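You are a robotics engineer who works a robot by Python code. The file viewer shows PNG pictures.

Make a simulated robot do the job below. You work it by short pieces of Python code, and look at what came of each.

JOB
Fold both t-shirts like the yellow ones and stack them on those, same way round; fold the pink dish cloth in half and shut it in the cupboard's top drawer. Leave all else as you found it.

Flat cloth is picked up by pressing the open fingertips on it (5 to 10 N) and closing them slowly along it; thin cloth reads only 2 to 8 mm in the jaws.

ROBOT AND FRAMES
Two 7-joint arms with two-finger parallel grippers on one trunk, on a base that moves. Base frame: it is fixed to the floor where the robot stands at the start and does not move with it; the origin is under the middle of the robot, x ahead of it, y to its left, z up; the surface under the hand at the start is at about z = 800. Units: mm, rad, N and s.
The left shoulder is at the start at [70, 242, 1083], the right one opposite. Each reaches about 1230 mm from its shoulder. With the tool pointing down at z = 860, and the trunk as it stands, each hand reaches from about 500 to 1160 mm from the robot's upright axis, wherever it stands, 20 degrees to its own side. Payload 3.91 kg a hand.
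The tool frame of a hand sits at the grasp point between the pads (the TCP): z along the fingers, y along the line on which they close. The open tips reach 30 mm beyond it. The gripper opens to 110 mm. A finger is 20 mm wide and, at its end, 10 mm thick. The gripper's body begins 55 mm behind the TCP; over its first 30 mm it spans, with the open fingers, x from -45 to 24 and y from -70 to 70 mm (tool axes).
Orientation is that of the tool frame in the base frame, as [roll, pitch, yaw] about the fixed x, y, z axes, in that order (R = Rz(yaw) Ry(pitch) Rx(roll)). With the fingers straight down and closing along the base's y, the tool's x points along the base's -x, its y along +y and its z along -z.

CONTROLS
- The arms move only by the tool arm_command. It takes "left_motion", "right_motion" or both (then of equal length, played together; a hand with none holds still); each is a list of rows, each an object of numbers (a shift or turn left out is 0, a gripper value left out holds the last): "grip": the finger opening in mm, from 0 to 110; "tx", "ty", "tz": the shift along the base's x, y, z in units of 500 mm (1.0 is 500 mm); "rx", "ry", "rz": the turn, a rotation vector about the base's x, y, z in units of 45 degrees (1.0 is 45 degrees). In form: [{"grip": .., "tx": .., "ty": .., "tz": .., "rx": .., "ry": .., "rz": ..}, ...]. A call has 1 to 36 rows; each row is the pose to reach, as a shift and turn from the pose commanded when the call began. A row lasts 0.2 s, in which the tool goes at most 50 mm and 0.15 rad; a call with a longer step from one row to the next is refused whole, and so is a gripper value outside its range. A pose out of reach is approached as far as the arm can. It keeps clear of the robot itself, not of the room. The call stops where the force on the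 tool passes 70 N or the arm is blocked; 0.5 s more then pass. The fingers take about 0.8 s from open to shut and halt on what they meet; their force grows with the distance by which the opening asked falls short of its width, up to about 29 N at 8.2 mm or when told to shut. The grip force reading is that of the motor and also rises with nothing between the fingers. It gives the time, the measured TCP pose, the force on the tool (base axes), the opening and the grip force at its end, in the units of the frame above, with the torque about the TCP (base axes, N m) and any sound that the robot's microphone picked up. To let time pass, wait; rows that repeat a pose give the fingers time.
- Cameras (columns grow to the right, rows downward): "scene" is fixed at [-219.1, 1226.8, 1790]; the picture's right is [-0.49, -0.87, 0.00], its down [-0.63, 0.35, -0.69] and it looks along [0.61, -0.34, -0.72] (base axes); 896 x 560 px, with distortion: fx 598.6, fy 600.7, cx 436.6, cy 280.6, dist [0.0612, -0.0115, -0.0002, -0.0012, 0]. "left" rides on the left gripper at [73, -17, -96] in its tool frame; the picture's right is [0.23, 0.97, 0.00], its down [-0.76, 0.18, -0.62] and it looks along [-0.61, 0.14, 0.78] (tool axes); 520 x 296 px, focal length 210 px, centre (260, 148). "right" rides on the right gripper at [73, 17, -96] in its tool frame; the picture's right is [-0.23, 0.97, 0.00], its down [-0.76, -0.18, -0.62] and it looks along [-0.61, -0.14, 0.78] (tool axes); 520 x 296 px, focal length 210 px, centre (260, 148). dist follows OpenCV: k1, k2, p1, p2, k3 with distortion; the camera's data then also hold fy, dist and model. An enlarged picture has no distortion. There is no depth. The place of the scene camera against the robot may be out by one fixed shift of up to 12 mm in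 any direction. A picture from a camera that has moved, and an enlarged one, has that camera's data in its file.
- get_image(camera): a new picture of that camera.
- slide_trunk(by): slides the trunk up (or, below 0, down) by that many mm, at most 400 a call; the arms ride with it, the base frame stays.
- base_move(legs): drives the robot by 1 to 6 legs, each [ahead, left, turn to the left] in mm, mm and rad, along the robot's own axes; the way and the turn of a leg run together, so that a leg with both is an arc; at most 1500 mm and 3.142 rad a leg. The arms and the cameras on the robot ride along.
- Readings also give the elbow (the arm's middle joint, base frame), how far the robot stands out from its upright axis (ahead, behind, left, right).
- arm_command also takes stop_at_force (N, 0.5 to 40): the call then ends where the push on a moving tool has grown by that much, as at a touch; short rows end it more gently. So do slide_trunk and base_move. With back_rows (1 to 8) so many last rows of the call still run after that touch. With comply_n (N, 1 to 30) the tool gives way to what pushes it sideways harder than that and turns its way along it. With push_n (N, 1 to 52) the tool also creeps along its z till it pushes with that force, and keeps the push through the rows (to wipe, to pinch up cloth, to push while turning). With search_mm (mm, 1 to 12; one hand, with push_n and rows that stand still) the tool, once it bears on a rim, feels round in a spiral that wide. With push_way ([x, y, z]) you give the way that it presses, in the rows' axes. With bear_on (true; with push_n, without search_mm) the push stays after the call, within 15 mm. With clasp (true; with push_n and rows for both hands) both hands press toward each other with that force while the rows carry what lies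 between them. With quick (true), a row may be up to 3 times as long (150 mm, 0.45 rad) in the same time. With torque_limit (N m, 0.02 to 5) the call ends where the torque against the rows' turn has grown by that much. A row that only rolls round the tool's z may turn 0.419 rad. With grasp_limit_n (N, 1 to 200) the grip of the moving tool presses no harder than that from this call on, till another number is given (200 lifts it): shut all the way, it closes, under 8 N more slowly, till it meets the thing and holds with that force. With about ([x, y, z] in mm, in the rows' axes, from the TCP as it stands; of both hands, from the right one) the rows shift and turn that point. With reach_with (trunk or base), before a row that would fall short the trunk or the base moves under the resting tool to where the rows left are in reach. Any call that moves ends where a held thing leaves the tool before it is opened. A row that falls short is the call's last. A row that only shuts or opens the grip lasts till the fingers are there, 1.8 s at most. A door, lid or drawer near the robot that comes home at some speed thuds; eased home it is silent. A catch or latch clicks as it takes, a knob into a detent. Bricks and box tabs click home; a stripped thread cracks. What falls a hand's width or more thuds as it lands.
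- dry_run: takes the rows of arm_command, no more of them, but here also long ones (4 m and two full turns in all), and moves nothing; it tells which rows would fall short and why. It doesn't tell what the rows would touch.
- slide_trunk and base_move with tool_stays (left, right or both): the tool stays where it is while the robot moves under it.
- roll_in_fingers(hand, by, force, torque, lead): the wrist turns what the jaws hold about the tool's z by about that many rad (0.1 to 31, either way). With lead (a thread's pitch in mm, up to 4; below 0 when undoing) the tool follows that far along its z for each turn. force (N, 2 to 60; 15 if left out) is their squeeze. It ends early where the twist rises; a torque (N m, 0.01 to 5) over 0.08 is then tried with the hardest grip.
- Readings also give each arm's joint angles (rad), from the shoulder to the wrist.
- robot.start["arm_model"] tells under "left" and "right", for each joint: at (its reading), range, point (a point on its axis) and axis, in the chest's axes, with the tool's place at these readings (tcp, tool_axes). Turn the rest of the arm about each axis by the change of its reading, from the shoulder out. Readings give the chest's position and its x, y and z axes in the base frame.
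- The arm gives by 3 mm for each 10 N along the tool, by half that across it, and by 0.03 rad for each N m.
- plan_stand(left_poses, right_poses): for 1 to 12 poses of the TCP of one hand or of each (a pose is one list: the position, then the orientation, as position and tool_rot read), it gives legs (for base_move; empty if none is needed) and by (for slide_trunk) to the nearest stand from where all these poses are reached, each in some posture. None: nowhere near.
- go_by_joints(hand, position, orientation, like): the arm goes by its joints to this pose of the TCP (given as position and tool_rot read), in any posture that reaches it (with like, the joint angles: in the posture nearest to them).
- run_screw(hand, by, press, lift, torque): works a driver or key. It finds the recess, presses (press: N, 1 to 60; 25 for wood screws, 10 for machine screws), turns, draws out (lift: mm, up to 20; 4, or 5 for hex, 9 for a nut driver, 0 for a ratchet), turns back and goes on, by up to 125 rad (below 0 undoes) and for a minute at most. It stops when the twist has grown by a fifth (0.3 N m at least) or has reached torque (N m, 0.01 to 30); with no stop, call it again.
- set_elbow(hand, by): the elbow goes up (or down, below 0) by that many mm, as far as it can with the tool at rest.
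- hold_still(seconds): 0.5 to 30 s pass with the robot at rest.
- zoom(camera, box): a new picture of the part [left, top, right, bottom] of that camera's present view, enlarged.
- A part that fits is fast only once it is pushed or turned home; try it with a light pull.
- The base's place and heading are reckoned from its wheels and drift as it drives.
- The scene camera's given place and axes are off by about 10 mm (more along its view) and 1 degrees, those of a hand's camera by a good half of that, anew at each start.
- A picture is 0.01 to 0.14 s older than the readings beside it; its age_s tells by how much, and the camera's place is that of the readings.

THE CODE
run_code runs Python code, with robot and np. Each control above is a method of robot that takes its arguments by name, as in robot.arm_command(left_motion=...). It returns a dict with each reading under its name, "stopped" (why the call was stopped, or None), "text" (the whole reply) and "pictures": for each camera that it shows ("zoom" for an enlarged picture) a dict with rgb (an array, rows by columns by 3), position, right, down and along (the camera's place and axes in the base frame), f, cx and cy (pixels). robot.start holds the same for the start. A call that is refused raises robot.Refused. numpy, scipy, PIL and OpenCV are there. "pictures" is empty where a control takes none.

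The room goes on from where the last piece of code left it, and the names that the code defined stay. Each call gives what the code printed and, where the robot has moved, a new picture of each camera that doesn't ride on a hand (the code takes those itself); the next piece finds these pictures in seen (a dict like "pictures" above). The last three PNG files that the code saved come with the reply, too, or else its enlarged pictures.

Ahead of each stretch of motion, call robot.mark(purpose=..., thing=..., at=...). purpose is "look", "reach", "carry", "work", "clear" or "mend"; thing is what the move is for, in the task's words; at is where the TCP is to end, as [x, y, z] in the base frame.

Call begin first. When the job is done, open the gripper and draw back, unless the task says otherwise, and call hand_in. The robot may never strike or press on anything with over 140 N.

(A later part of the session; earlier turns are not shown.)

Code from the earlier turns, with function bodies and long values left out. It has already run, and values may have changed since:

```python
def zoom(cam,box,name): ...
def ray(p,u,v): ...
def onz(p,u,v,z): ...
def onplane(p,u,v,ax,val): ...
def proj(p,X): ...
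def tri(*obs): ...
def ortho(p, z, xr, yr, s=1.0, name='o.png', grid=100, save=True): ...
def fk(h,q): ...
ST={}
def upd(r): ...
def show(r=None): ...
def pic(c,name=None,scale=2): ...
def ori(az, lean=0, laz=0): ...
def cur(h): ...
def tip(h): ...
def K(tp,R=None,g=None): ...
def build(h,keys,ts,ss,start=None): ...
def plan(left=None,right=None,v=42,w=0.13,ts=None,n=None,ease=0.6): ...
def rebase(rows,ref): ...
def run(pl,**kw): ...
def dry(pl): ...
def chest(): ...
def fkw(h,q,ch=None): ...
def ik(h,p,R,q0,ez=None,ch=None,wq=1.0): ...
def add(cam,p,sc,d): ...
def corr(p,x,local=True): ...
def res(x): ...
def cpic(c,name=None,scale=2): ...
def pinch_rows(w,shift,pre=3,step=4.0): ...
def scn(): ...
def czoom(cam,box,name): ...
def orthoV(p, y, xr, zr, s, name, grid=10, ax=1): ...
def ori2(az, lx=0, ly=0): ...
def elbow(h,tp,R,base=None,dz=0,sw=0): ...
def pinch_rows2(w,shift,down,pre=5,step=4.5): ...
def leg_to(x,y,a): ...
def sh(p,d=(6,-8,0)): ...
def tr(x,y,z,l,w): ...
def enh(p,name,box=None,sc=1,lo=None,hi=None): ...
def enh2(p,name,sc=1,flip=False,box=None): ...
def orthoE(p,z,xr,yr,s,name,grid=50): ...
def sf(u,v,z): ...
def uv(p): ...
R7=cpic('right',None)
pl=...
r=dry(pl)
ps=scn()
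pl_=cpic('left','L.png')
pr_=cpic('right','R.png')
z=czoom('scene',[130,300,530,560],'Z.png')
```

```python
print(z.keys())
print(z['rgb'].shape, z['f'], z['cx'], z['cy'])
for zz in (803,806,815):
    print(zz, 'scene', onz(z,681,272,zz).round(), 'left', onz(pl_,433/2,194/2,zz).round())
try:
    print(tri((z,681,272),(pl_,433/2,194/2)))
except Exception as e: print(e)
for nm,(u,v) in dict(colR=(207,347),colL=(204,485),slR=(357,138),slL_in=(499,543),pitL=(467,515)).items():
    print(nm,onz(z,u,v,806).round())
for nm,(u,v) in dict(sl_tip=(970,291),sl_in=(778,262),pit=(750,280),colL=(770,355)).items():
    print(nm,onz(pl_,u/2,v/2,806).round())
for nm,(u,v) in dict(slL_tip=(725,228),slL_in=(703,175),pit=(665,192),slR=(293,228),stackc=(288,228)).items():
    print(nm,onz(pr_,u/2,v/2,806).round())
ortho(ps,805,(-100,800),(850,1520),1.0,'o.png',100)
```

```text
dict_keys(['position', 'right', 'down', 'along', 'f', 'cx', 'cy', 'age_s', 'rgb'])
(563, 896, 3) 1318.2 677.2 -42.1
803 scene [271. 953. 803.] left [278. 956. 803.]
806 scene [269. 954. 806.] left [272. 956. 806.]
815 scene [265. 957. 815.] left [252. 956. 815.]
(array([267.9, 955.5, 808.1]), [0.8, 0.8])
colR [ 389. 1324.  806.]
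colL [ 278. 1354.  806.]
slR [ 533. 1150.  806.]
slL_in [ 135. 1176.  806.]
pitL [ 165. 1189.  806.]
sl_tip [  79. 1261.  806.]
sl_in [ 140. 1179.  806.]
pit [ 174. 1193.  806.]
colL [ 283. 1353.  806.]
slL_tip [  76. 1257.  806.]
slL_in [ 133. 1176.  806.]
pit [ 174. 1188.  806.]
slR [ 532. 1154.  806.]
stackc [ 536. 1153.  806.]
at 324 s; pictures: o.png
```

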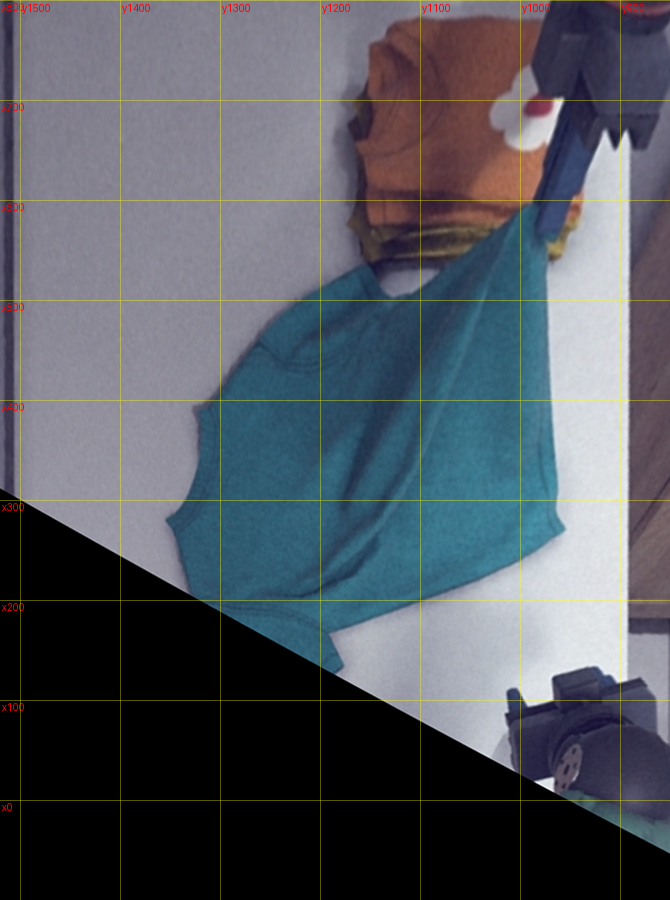

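```python
robot.mark(purpose="reach",thing="teal t-shirt, left hem corner",at=[270,984,843])
RL=ori2(22,14,5.6)
pl=plan(left=[K([215,988,862],ori2(20,22,4),36),K([276,987,816],RL,32)],v=40)
r=dry(pl); print(r['text'][:300] if isinstance(r,dict) else r)
r=run(pl); show()
pl_=cpic('left','L'); z=czoom('scene',[300,330,520,480],'Z')
```

```text
dry 8 rows: every row is in reach
every row is in reach
>> ["left joints allow a turn about the tool's z of: [4.538, -2.793]"]
left [268.8 983.8 844.5] [-3.14, 0.27, -2.78] F [-0.1  0.9 -0.2] g 32.3 0.1 elb [-218.0, 1159.0, 1180.0] q [1.59, 0.3, -1.9, 2.12, 1.17, -1.12, 0.96]
right [ 396.2 1026.1 1059.1] [2.91, 0.18, -1.4] F [0.  0.3 0. ] g 2.6 28.9 elb [766.0, 613.0, 1287.0] q [2.02, 1.13, -1.96, 2.21, 1.82, -1.2, 0.58]
t 325.7 stopped None base [0.7, 485.7, 1.318] chest [-0.1, 498.3, 1183.5]
at 326 s; pictures: scene, L.png, Z.png
```

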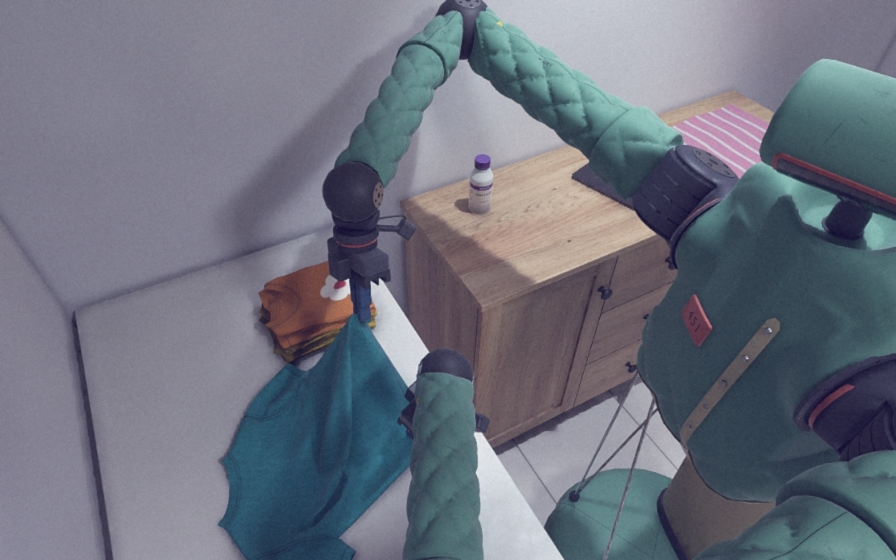

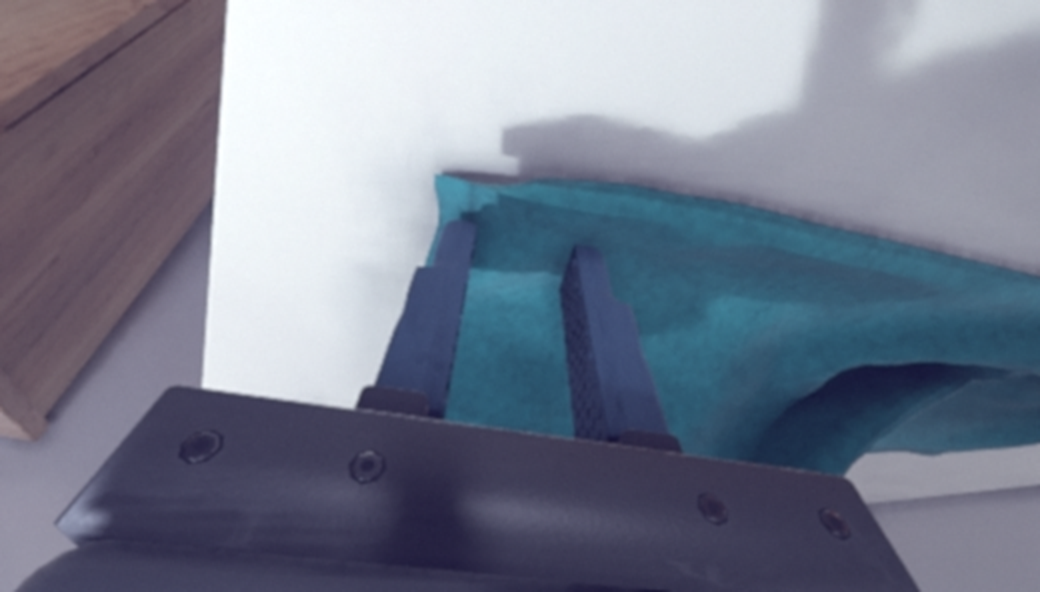

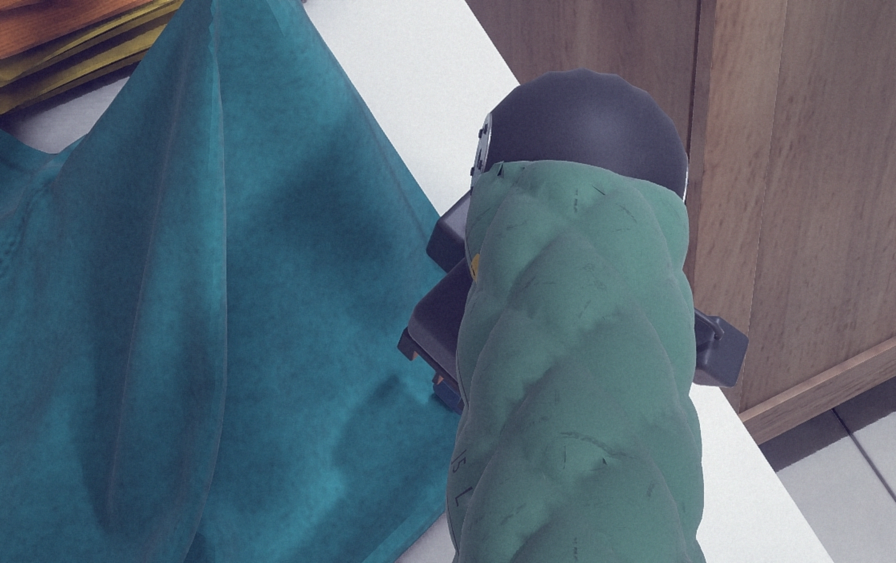

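```python
r=robot.arm_command(left_motion=pinch_rows(32,[-4,11],pre=7),push_n=7,push_way=[0,0,-1]); upd(r); show()
print(tip('left'),tip('right'))
pl_=cpic('left','L')
```

```text
left [265.  994.4 834.1] [-3.14, 0.27, -2.78] F [ 1.  -0.6  6.6] g 3.8 6.6 elb [-226.0, 1159.0, 1173.0] q [1.57, 0.32, -1.91, 2.1, 1.17, -1.1, 0.93]
right [ 396.9 1026.2 1058.7] [2.91, 0.18, -1.4] F [ 0.2  0.3 -0.1] g 2.6 28.9 elb [766.0, 613.0, 1286.0] q [2.02, 1.13, -1.96, 2.21, 1.82, -1.2, 0.58]
t 329.6 stopped None base [0.7, 485.7, 1.318] chest [-0.1, 497.8, 1183.5]
[272.4 997.1 805.2] [ 389.2 1030.3 1030. ]
at 330 s; pictures: scene, L.png
```

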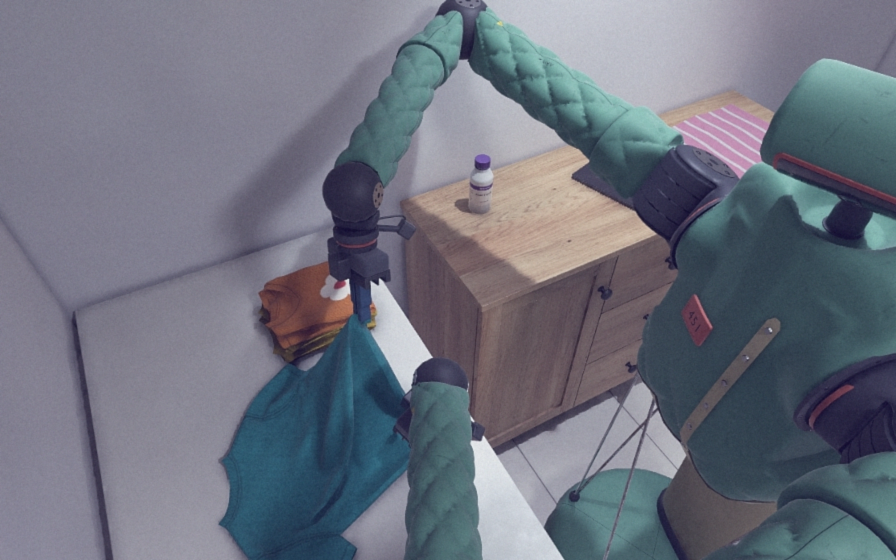

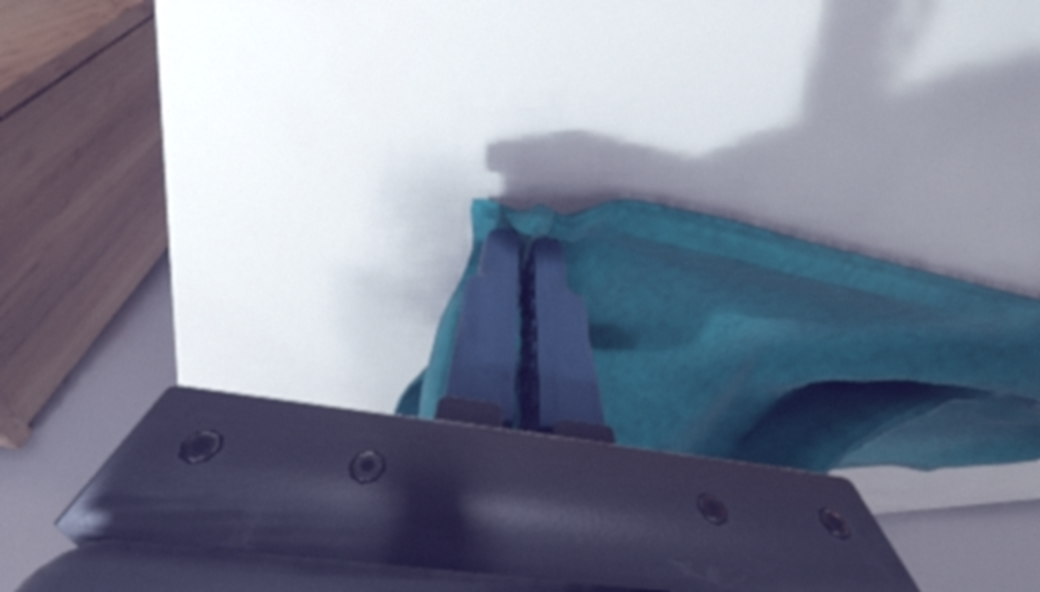

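```python
robot.mark(purpose="carry",thing="teal t-shirt",at=[135,1400,1270])
pl=plan(left=[K([222,1025,895],ori2(15,14,10)),K([165,1150,1080],ori2(5,14,22)),K([140,1310,1195],ori2(0,14,30)),K([137,1415,1248],ori2(0,14,35))],
        right=[K([415,1050,1045],ori2(97,-15,12)),K([428,1150,1112],ori2(93,-15,22)),K([415,1305,1215],ori2(90,-15,30)),K([412,1415,1270],ori2(90,-15,35))],v=38)
r=dry(pl)
if 'every row' in (r['text'] if isinstance(r,dict) else r):
    r=run(pl); show()
    pl_=cpic('left','L'); pr_=cpic('right','R')
```

```text
dry 23 rows: every row is in reach
>> ["left joints allow a turn about the tool's z of: [2.618, -3.316]", "right joints allow a turn about the tool's z of: [2.967, -3.316]"]
left [ 130.  1398.7 1268.9] [2.51, 0.2, 3.0] F [ 0.8  0.7 -0.5] g 3.4 5.9 elb [-385.0, 1092.0, 1392.0] q [2.04, 0.6, -1.78, 1.64, 1.44, -1.19, -0.3]
right [ 418.9 1398.2 1294.2] [2.88, 0.61, -1.57] F [-0.2  0.3  0. ] g 2.6 28.9 elb [641.0, 817.0, 1372.0] q [2.02, 0.66, -1.78, 1.37, 1.88, -1.05, 0.36]
t 335.0 stopped None base [0.7, 485.8, 1.318] chest [-2.1, 501.5, 1185.0]
at 337 s; pictures: scene, L.png, R.png
```

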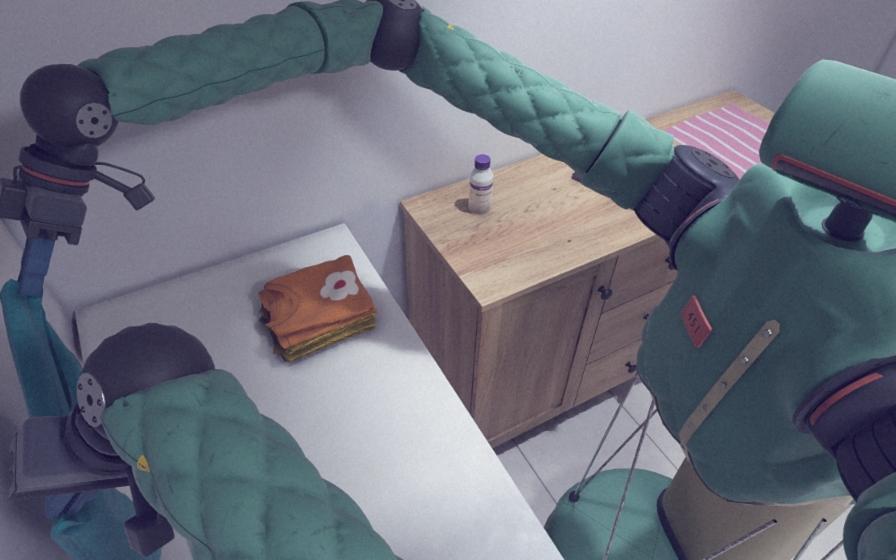

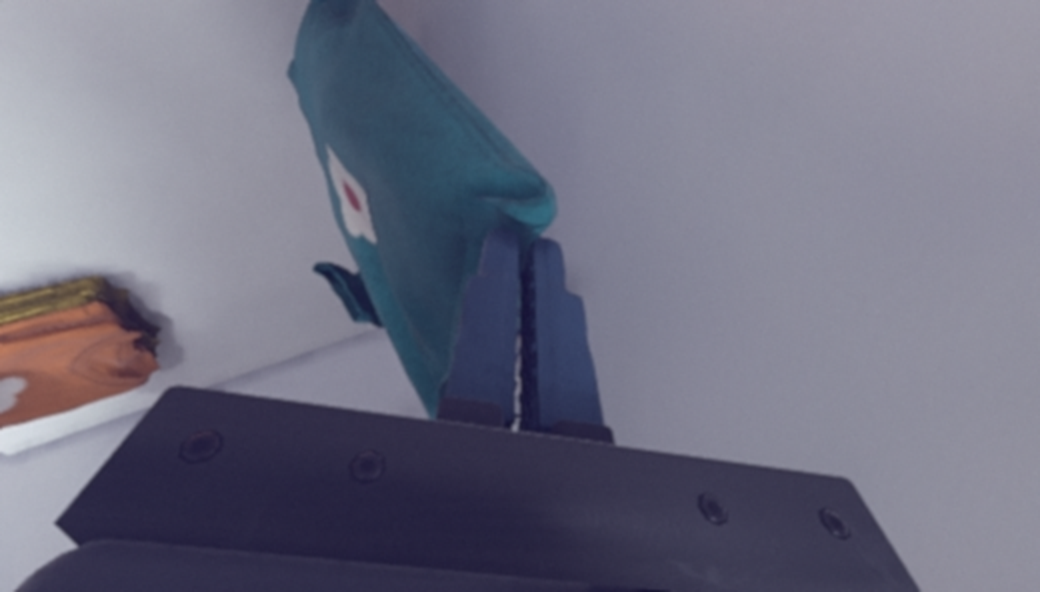

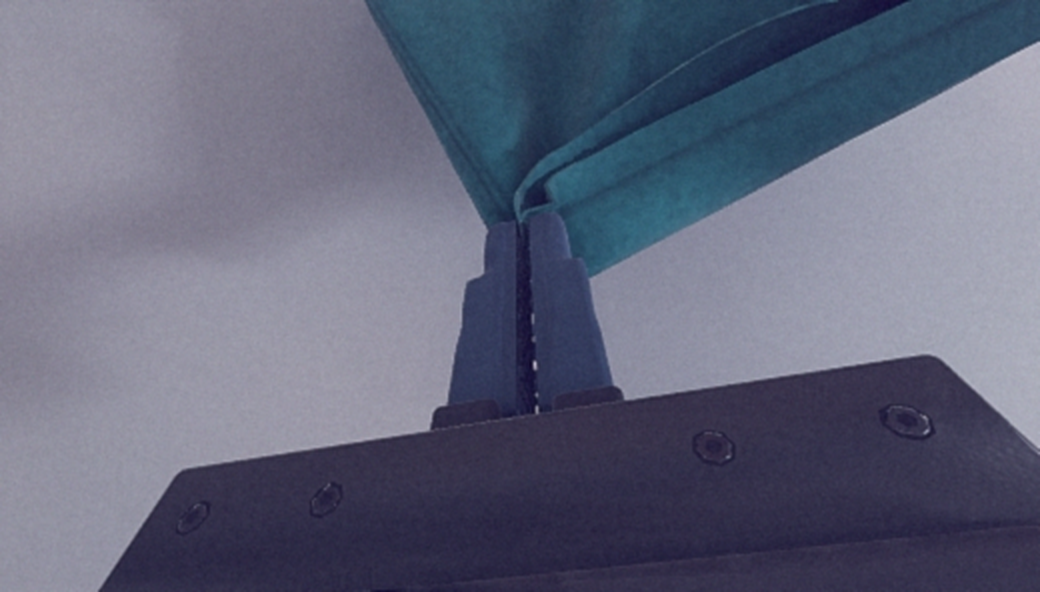

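```python
z=czoom('scene',[0,260,300,560],'Z')
enh2(z,'Ze')
z2=czoom('left',[110,0,300,180],'Z2'); enh2(z2,'Z2e')
z3=czoom('right',[180,0,520,160],'Z3'); enh2(z3,'Z3e')
```

```text
at 338 s; pictures: Z2e.png, Z3.png, Z3e.png
```

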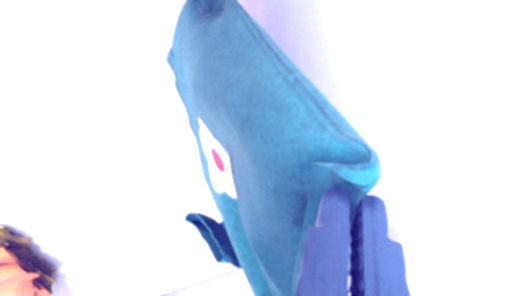

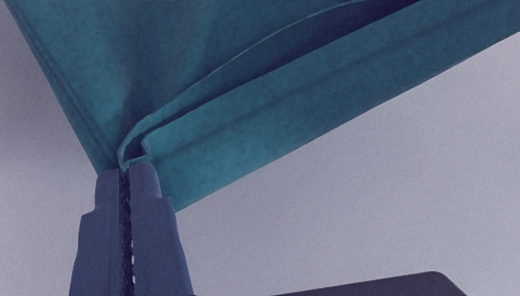

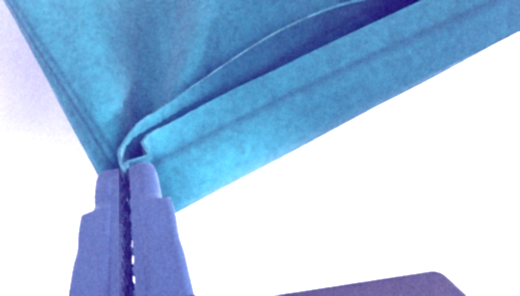

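```python
z=czoom('scene',[0,260,300,560],'Z')
for X in (420,450,480,510):
    for nm,(u,v) in dict(tip=(315,268),tip2=(357,320)).items():
        o,d=pl_['position'],ray(pl_,u/2,v/2)
        if isinstance(d,tuple): d=d[1]
        o=np.array(o); d=np.array(d)
        print(X,nm,(o+d*(X-o[0])/d[0]).round())
for X in (220,274,330):
    for nm,(u,v) in dict(col=(289,70),flower=(352,195)).items():
        o,d=pl_['position'],ray(pl_,u/2,v/2)
        if isinstance(d,tuple): d=d[1]
        o=np.array(o); d=np.array(d)
        print(X,nm,(o+d*(X-o[0])/d[0]).round())
print(pl_['position'])
for P in [(15,1415,950),(100,1415,950),(220,1415,840),(330,1415,840),(530,1415,950),(450,1350,900)]:
    print(P,np.round(proj(pl_,np.array(P,float)))*2,np.round(proj(z,np.array(P,float))))
```

```text
420 tip [ 420. 1375.  988.]
420 tip2 [ 420. 1393. 1069.]
450 tip [ 450. 1378.  962.]
450 tip2 [ 450. 1397. 1049.]
480 tip [ 480. 1381.  936.]
480 tip2 [ 480. 1401. 1030.]
510 tip [ 510. 1383.  911.]
510 tip2 [ 510. 1405. 1011.]
220 col [ 220. 1396.  963.]
220 flower [ 220. 1393. 1110.]
274 col [ 274. 1411.  860.]
274 flower [ 274. 1408. 1050.]
330 col [ 330. 1428.  753.]
330 flower [ 330. 1424.  988.]
[  33.1 1341.4 1318.8]
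(15, 1415, 950) [[ 224. -442.  352.]] [[395. 822. 698.]]
(100, 1415, 950) [[ 274. -154.  484.]] [[366. 686. 751.]]
(220, 1415, 840) [[274.  -2. 764.]] [[377. 579. 903.]]
(330, 1415, 840) [[298. 112. 936.]] [[349. 460. 971.]]
(530, 1415, 950) [[ 350.  292. 1156.]] [[ 266.  213. 1017.]]
(450, 1350, 900) [[ 274.  238. 1014.]] [[ 376.  283. 1024.]]
at 338 s; pictures: Z.png
```

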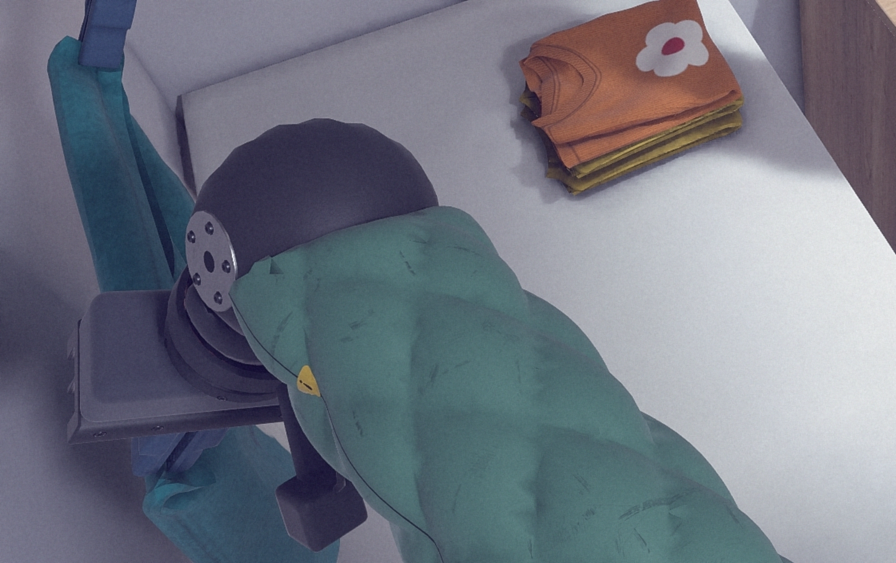

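```python
robot.mark(purpose="carry",thing="teal t-shirt",at=[125,990,875])
pl=plan(left=[K([134,1403,1207],ori2(0,14,35)),K([131,1335,1152],ori2(0,14,35)),K([130,1200,1025],ori2(0,14,32)),K([130,1075,910],ori2(0,14,26)),K([130,1000,850],ori2(0,14,20))],
        right=[K([414,1403,1229],ori2(90,-15,35)),K([417,1335,1174],ori2(90,-15,35)),K([418,1195,1042],ori2(90,-14,32)),K([418,1060,917],ori2(90,-12,28)),K([418,978,850],ori2(90,-10,25))],v=30)
r=dry(pl)
if 'every row' in (r['text'] if isinstance(r,dict) else r):
    r=run(pl); show()
    pl_=cpic('left','L'); pr_=cpic('right','R'); ps=scn()
    z=czoom('scene',[130,300,530,560],'Z')
```

```text
dry 27 rows: every row is in reach
>> ["left joints allow a turn about the tool's z of: [4.189, -3.142]", "right joints allow a turn about the tool's z of: [2.094, -4.014]"]
left [123.2 990.2 877.3] [2.78, 0.23, 3.06] F [ 1.3  0.7 -0.5] g 3.3 5.5 elb [-347.0, 1145.0, 1209.0] q [1.65, 0.55, -1.98, 2.41, 0.88, -1.28, 0.65]
right [423.2 965.  876.3] [2.96, 0.44, -1.56] F [-0.6  0.5  0.2] g 2.6 28.6 elb [786.0, 538.0, 1203.0] q [1.78, 1.3, -2.14, 2.38, 1.07, -0.87, 0.94]
t 344.1 stopped None base [0.7, 485.8, 1.318] chest [-1.1, 497.2, 1185.3]
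at 344 s; pictures: scene, L.png, R.png, Z.png
```

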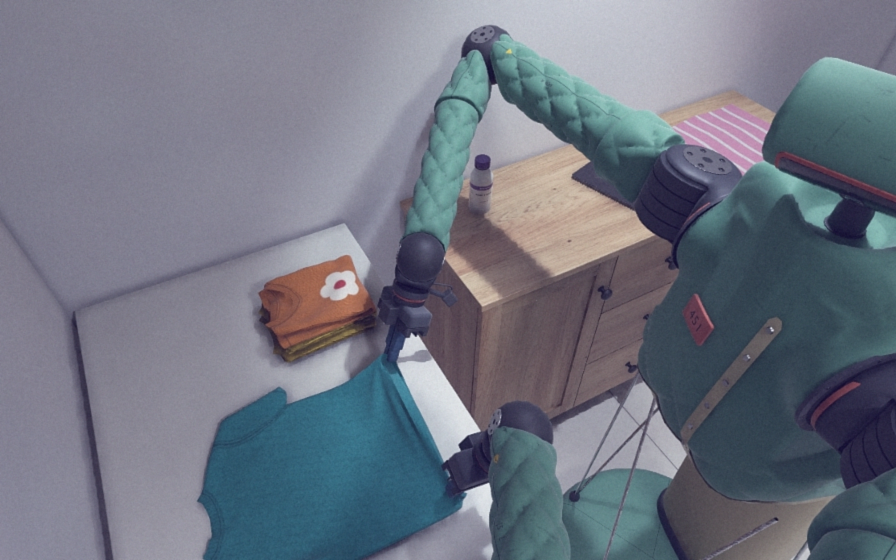

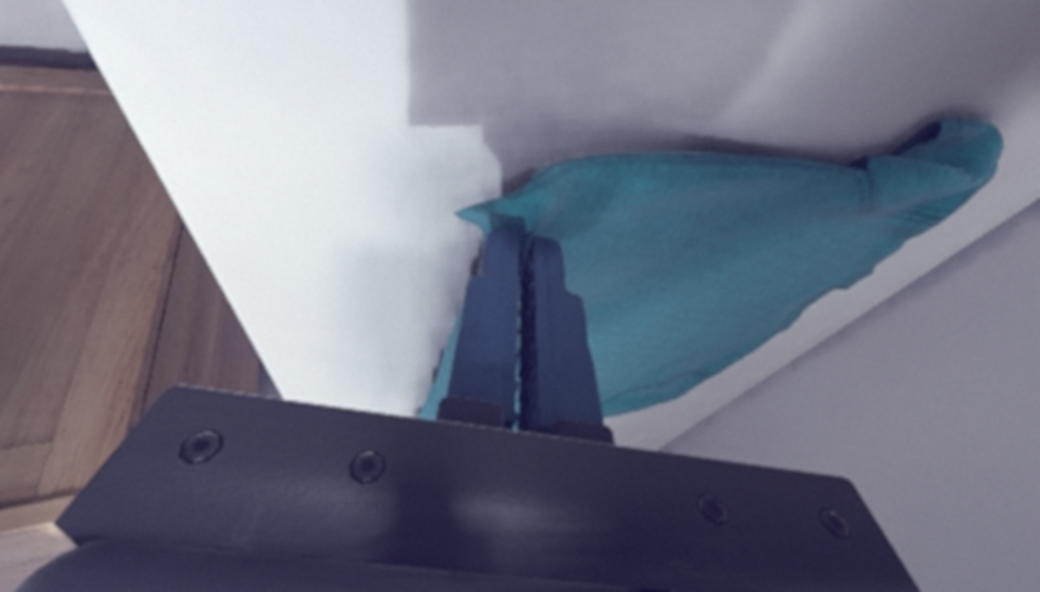

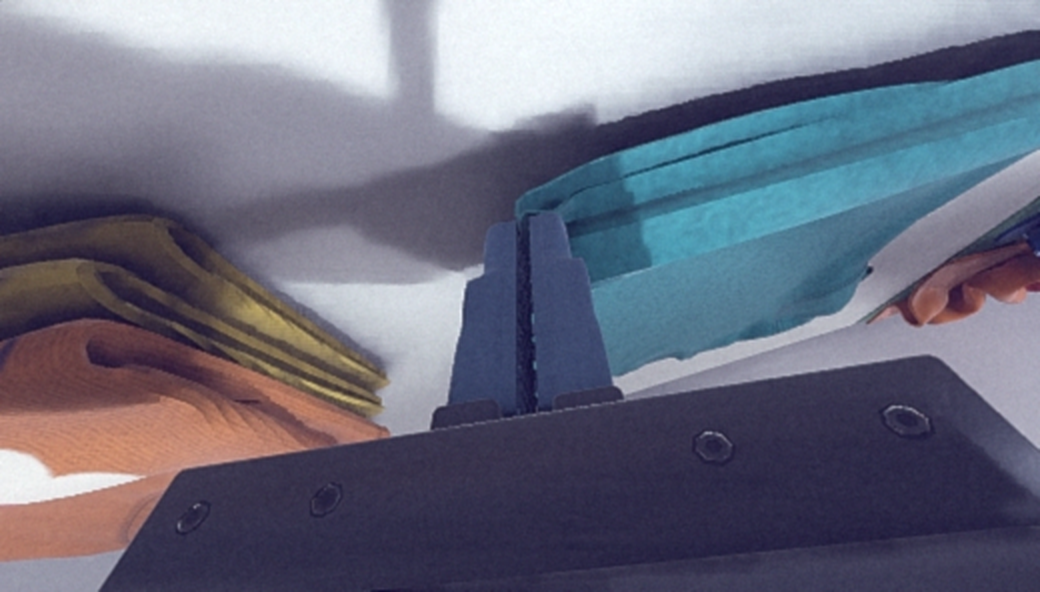

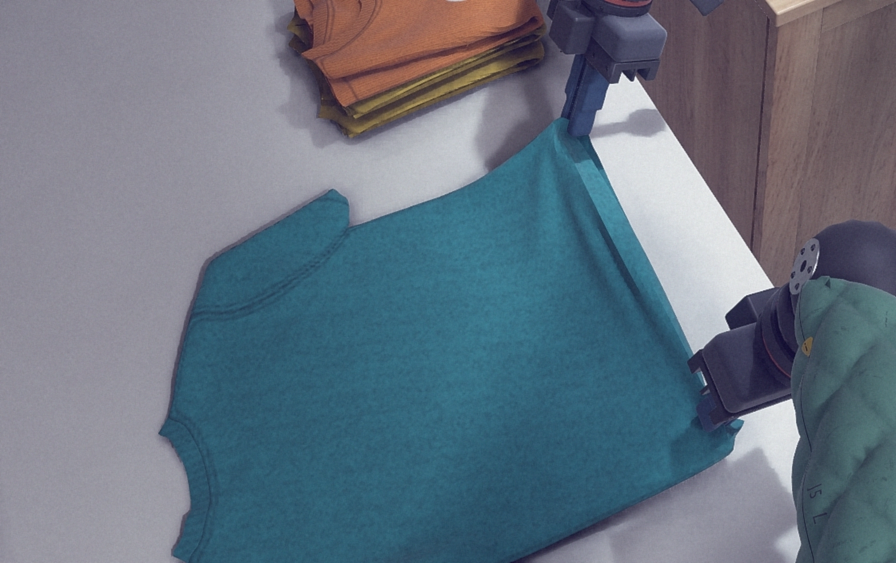

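```python
for nm,(u,v) in dict(colR=(160,432),colL=(172,553),shR=(191,317),foldR0=(207,262),foldR1=(333,189),cuffR=(348,200),pitR=(351,228),sideR=(450,193),sideL=(540,553),sideL2=(650,497),cornL=(743,421),cL2=(733,452)).items():
    print(nm,onz(z,u,v,807).round())
for nm,(u,v) in dict(pitL=(866,163),cuffL=(940,122),fold1=(985,120),fold0=(1000,160),side=(700,150),corn=(456,213),colL=(873,268),colR=(795,325)).items():
    print(nm,onz(pl_,u/2,v/2,807).round())
print(tri((z,743,421),(pl_,456/2,213/2)))
o=ortho(z,806,(0,600),(880,1480),1.4,'o.png',50)
enh2(z,'Ze')
z2=czoom('left',[400,30,520,130],'Z2'); enh2(z2,'Z2e',2)
```

```text
colR [ 335. 1373.  807.]
colL [ 239. 1386.  807.]
shR [ 421. 1328.  807.]
foldR0 [ 467. 1304.  807.]
foldR1 [ 488. 1187.  807.]
cuffR [ 471. 1179.  807.]
pitR [ 442. 1185.  807.]
sideR [ 435. 1097.  807.]
sideL [ 114. 1153.  807.]
sideL2 [ 113. 1065.  807.]
cornL [131. 974. 807.]
cL2 [113. 993. 807.]
pitL [ 128. 1223.  807.]
cuffL [ 101. 1249.  807.]
fold1 [  98. 1288.  807.]
fold0 [ 125. 1356.  807.]
side [ 121. 1098.  807.]
corn [154. 986. 807.]
colL [ 241. 1377.  807.]
colR [ 336. 1373.  807.]
(array([122.3, 979.6, 836.6]), [3.7, 3.7])
at 344 s; pictures: Ze.png, Z2.png, Z2e.png
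```

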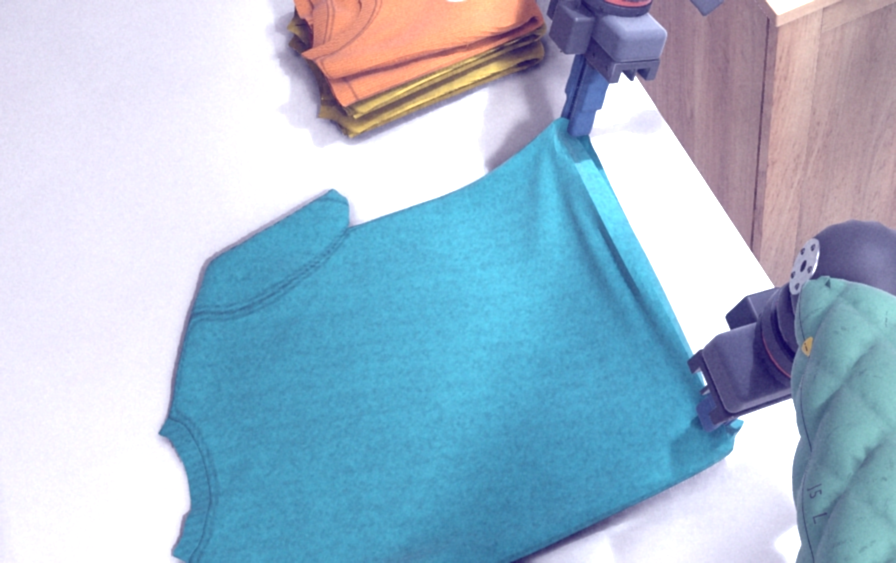

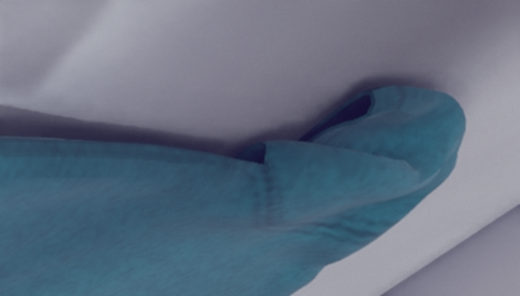

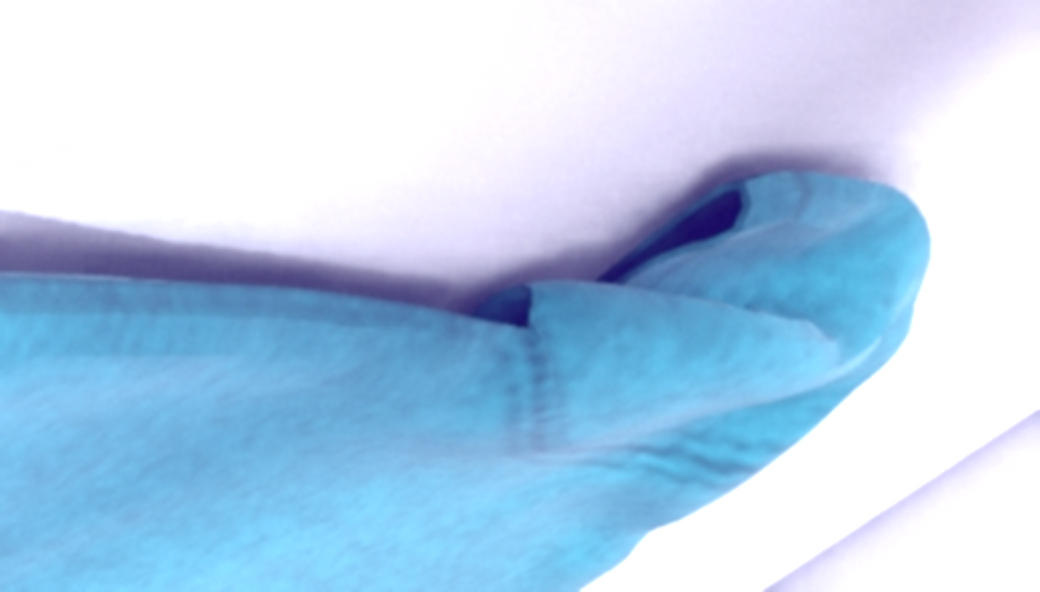

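```python
robot.mark(purpose="carry",thing="teal t-shirt hem",at=[126,982,838])
pl=plan(left=[K([131,986,842],ori2(0,14,14)),K([131,986,809],ori2(0,14,4))],
        right=[K([425,955,843],ori2(90,-8,22)),K([426,956,809],ori2(90,-3,18))],v=16)
r=run(pl)
robot.mark(purpose="clear",thing="teal t-shirt hem",at=[165,1230,935])
pl=plan(left=[K([131,981,809],ori2(0,14,2),18),K([131,976,810],ori2(0,14,0),34),K([131,976,850],ori2(0,14,0),34),K([150,1080,900],ori2(35,8,5),32),K([170,1240,905],ori2(85,0,10),32)],
        right=[K([429,956,809],ori2(90,-3,18),16),K([431,956,810],ori2(90,-3,18),28),K([429,954,850],ori2(90,-3,18),30),K([410,1070,900],ori2(90,-2,14),32),K([392,1235,905],ori2(90,0,10),32)],ts=[0,0.6,1.2,1.8,2.8,4.2])
r=dry(pl)
if 'every row' in (r['text'] if isinstance(r,dict) else r):
    r=run(pl); show()
    pl_=cpic('left','L'); pr_=cpic('right','R'); ps=scn()
    z=czoom('scene',[130,300,530,560],'Z')
```

```text
>> ["left joints allow a turn about the tool's z of: [4.014, -3.142]", "right joints allow a turn about the tool's z of: [2.094, -4.014]"]
dry 34 rows: every row is in reach
>> ["left joints allow a turn about the tool's z of: [4.363, -1.571]", "right joints allow a turn about the tool's z of: [2.094, -3.665]"]
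left [ 168.8 1234.4  934.1] [3.13, 0.17, -1.66] F [ 0.2  0.6 -0.5] g 31.3 0.0 elb [-321.0, 1147.0, 1245.0] q [1.71, 0.5, -1.85, 1.83, 1.45, -1.33, 1.52]
right [ 392.4 1230.1  934.7] [-3.14, 0.17, -1.57] F [0.4 0.3 0.1] g 31.2 0.1 elb [685.0, 805.0, 1261.0] q [1.78, 0.76, -1.96, 1.8, 1.53, -1.18, 0.79]
t 353.3 stopped None base [0.7, 485.7, 1.318] chest [-1.6, 501.4, 1185.8]
at 353 s; pictures: scene, L.png, R.png, Z.png
```

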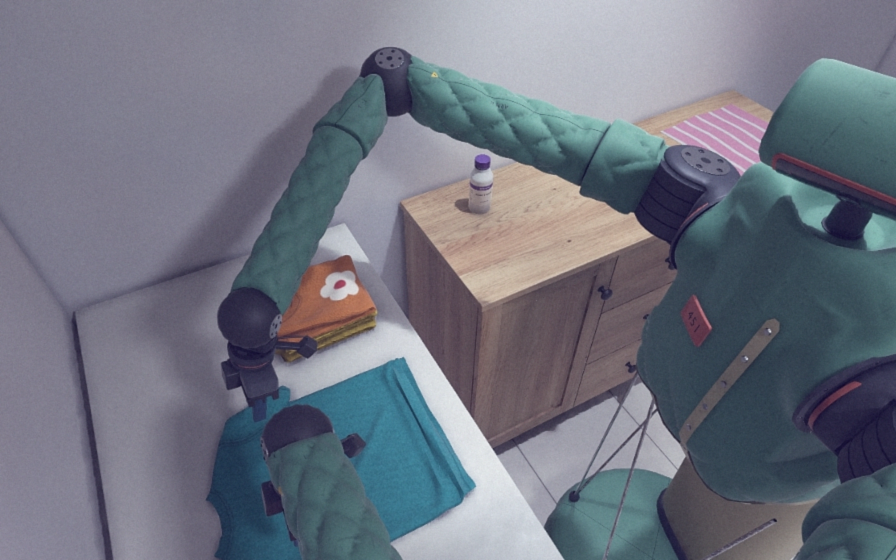

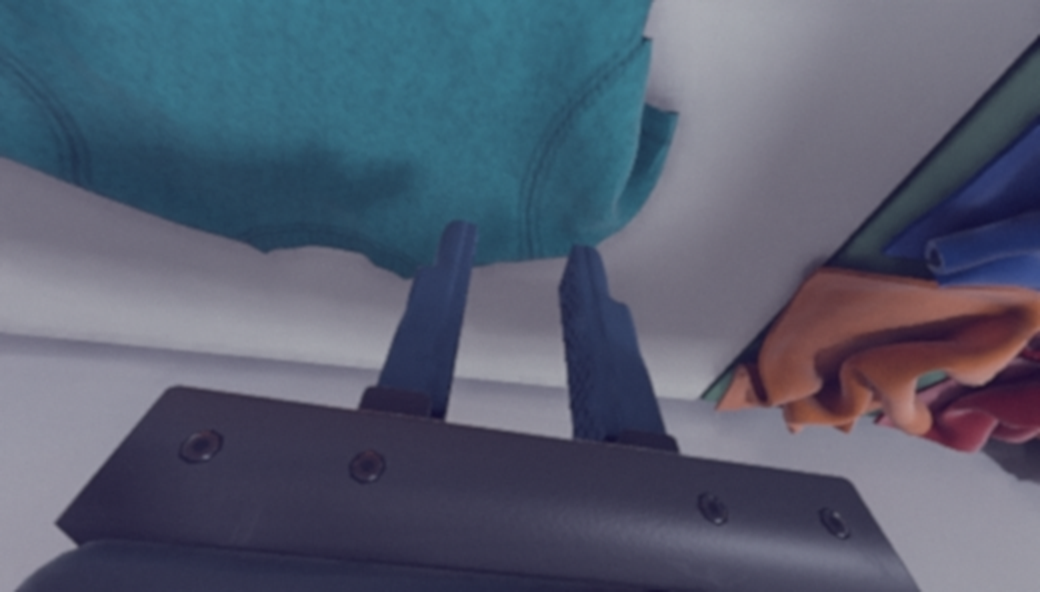

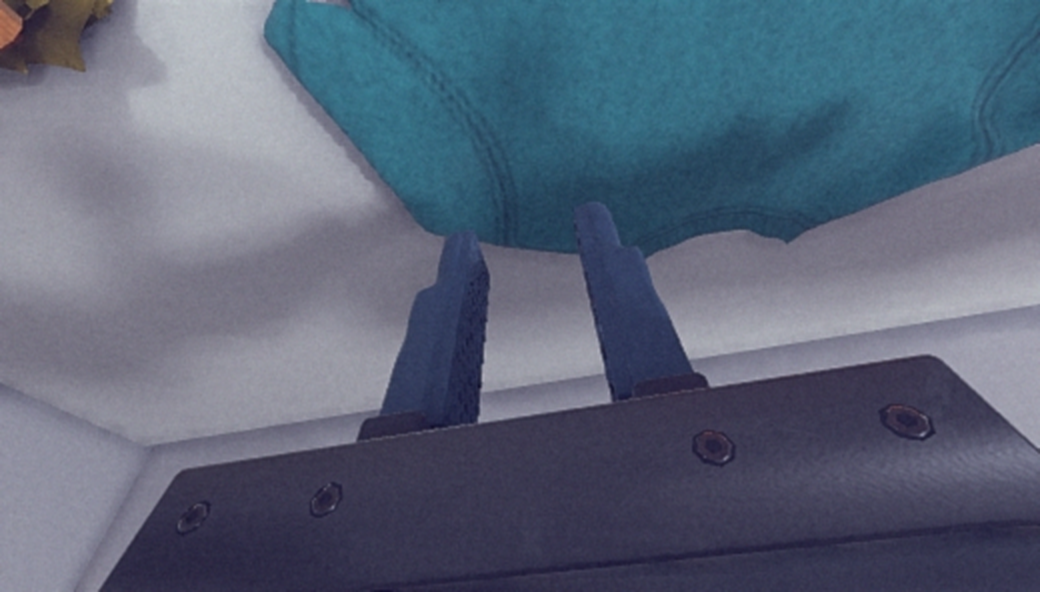

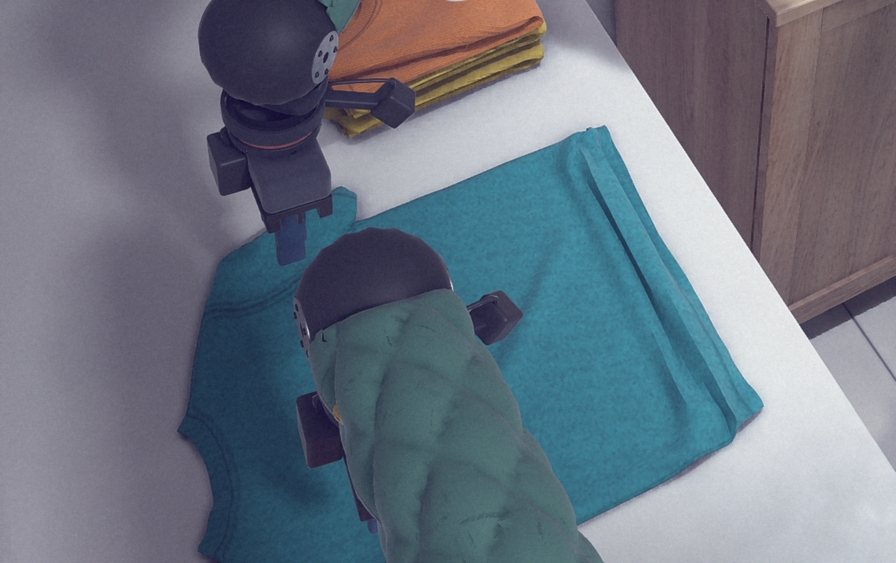

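```python
for nm,(u,v) in dict(colL=(405,277),colR=(266,252),seamL=(531,260),edgeL=(480,266),foldL0=(600,243),foldL1=(678,113),pitL=(645,38),seamR=(80,186)).items():
    print('L',nm,onz(pl_,u/2,v/2,808).round())
for nm,(u,v) in dict(colL=(788,241),colR=(646,257),seamR=(509,247),edgeR=(570,254),foldR0=(425,231),foldR1=(265,37),seamL=(985,163)).items():
    print('R',nm,onz(pr_,u/2,v/2,808).round())
for nm,(u,v) in dict(colR=(177,432),colL=(198,550),hemR=(605,126),hemL=(762,405)).items():
    print('S',nm,onz(z,u,v,807).round())
a=ortho(pl_,808,(20,520),(1130,1430),1.8,'oL.png',50)
b=ortho(pr_,808,(120,620),(1130,1430),1.8,'oR.png',50)
```

```text
L colL [ 239. 1367.  808.]
L colR [ 332. 1357.  808.]
L seamL [ 153. 1336.  808.]
L edgeL [ 187. 1347.  808.]
L foldL0 [ 111. 1314.  808.]
L foldL1 [  96. 1226.  808.]
L pitL [ 124. 1197.  808.]
L seamR [ 427. 1319.  808.]
R colL [ 238. 1363.  808.]
R colR [ 331. 1353.  808.]
R seamR [ 418. 1320.  808.]
R edgeR [ 381. 1336.  808.]
R foldR0 [ 465. 1293.  808.]
R foldR1 [ 490. 1178.  808.]
R seamL [ 140. 1330.  808.]
S colR [ 328. 1362.  807.]
S colL [ 232. 1369.  807.]
S hemR [437. 943. 807.]
S hemL [135. 955. 807.]
at 353 s; pictures: oL.png, oR.png
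```

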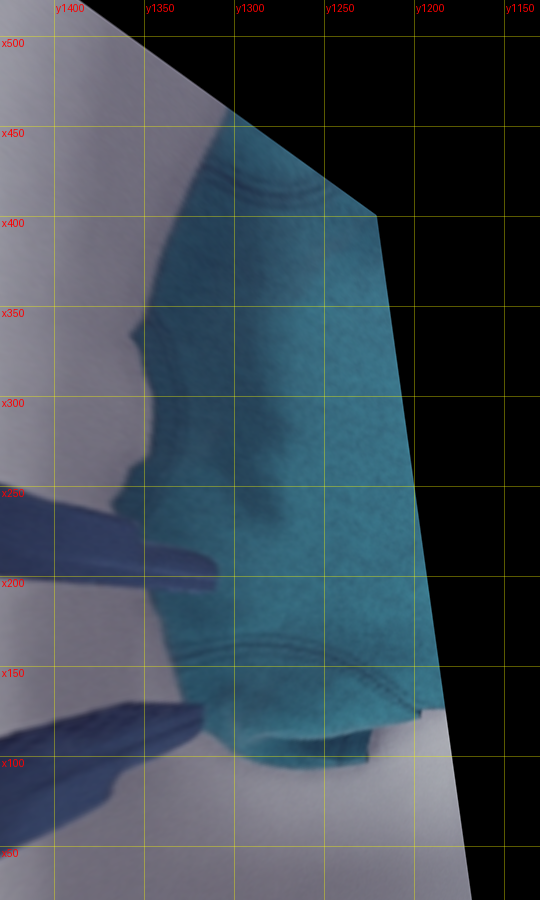

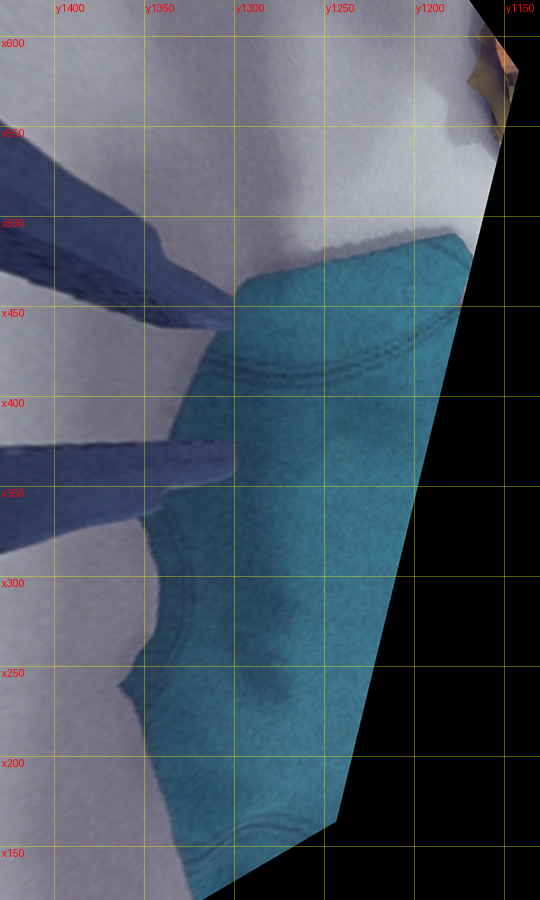

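```python
robot.mark(purpose="mend",thing="teal t-shirt, tucked sleeves",at=[173,1324,835])
pl=plan(left=[K([173,1315,850],ori2(98,0,3),32),K([173,1324,818],ori2(100,0,0),32)],
        right=[K([397,1305,850],ori2(80,0,3),32),K([397,1313,816],ori2(78,0,0),32)],v=36)
r=dry(pl)
if 'every row' in (r['text'] if isinstance(r,dict) else r):
    r=run(pl); show()
    r=robot.arm_command(left_motion=pinch_rows(32,[13,2],pre=8),right_motion=pinch_rows(32,[-13,3],pre=8),push_n=7); upd(r); show()
    print(tip('left'),tip('right'))
    pl_=cpic('left','L'); pr_=cpic('right','R')
```

```text
dry 5 rows: every row is in reach
>> ["left joints allow a turn about the tool's z of: [4.363, -1.571]", "right joints allow a turn about the tool's z of: [2.269, -3.665]"]
left [ 173.7 1325.   847.9] [3.14, 0.0, -1.4] F [ 0.3  0.3 -0.6] g 31.3 0.2 elb [-287.0, 1156.0, 1178.0] q [1.57, 0.44, -1.84, 1.5, 1.58, -1.31, 1.49]
right [ 396.8 1313.3  845.3] [3.14, 0.0, -1.78] F [0.5 0.2 0.3] g 31.2 0.0 elb [622.0, 886.0, 1209.0] q [1.65, 0.58, -1.96, 1.44, 1.68, -1.22, 0.79]
t 355.4 stopped None base [0.7, 485.8, 1.318] chest [-1.5, 502.7, 1185.1]
left [ 186.3 1327.8  832.6] [3.14, -0.0, -1.4] F [-1.5  0.2  7.1] g 2.8 9.8 elb [-272.0, 1157.0, 1165.0] q [1.55, 0.41, -1.83, 1.46, 1.57, -1.3, 1.49]
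right [ 384.7 1316.9  832.4] [3.14, 0.0, -1.78] F [ 2.1 -0.3  7. ] g 3.6 9.9 elb [614.0, 894.0, 1197.0] q [1.62, 0.56, -1.95, 1.43, 1.67, -1.22, 0.8]
t 359.1 stopped None base [0.7, 485.7, 1.318] chest [-2.1, 501.0, 1185.2]
[ 186.3 1327.7  802.6] [ 384.5 1316.9  802.4]
at 359 s; pictures: scene, L.png, R.png
```

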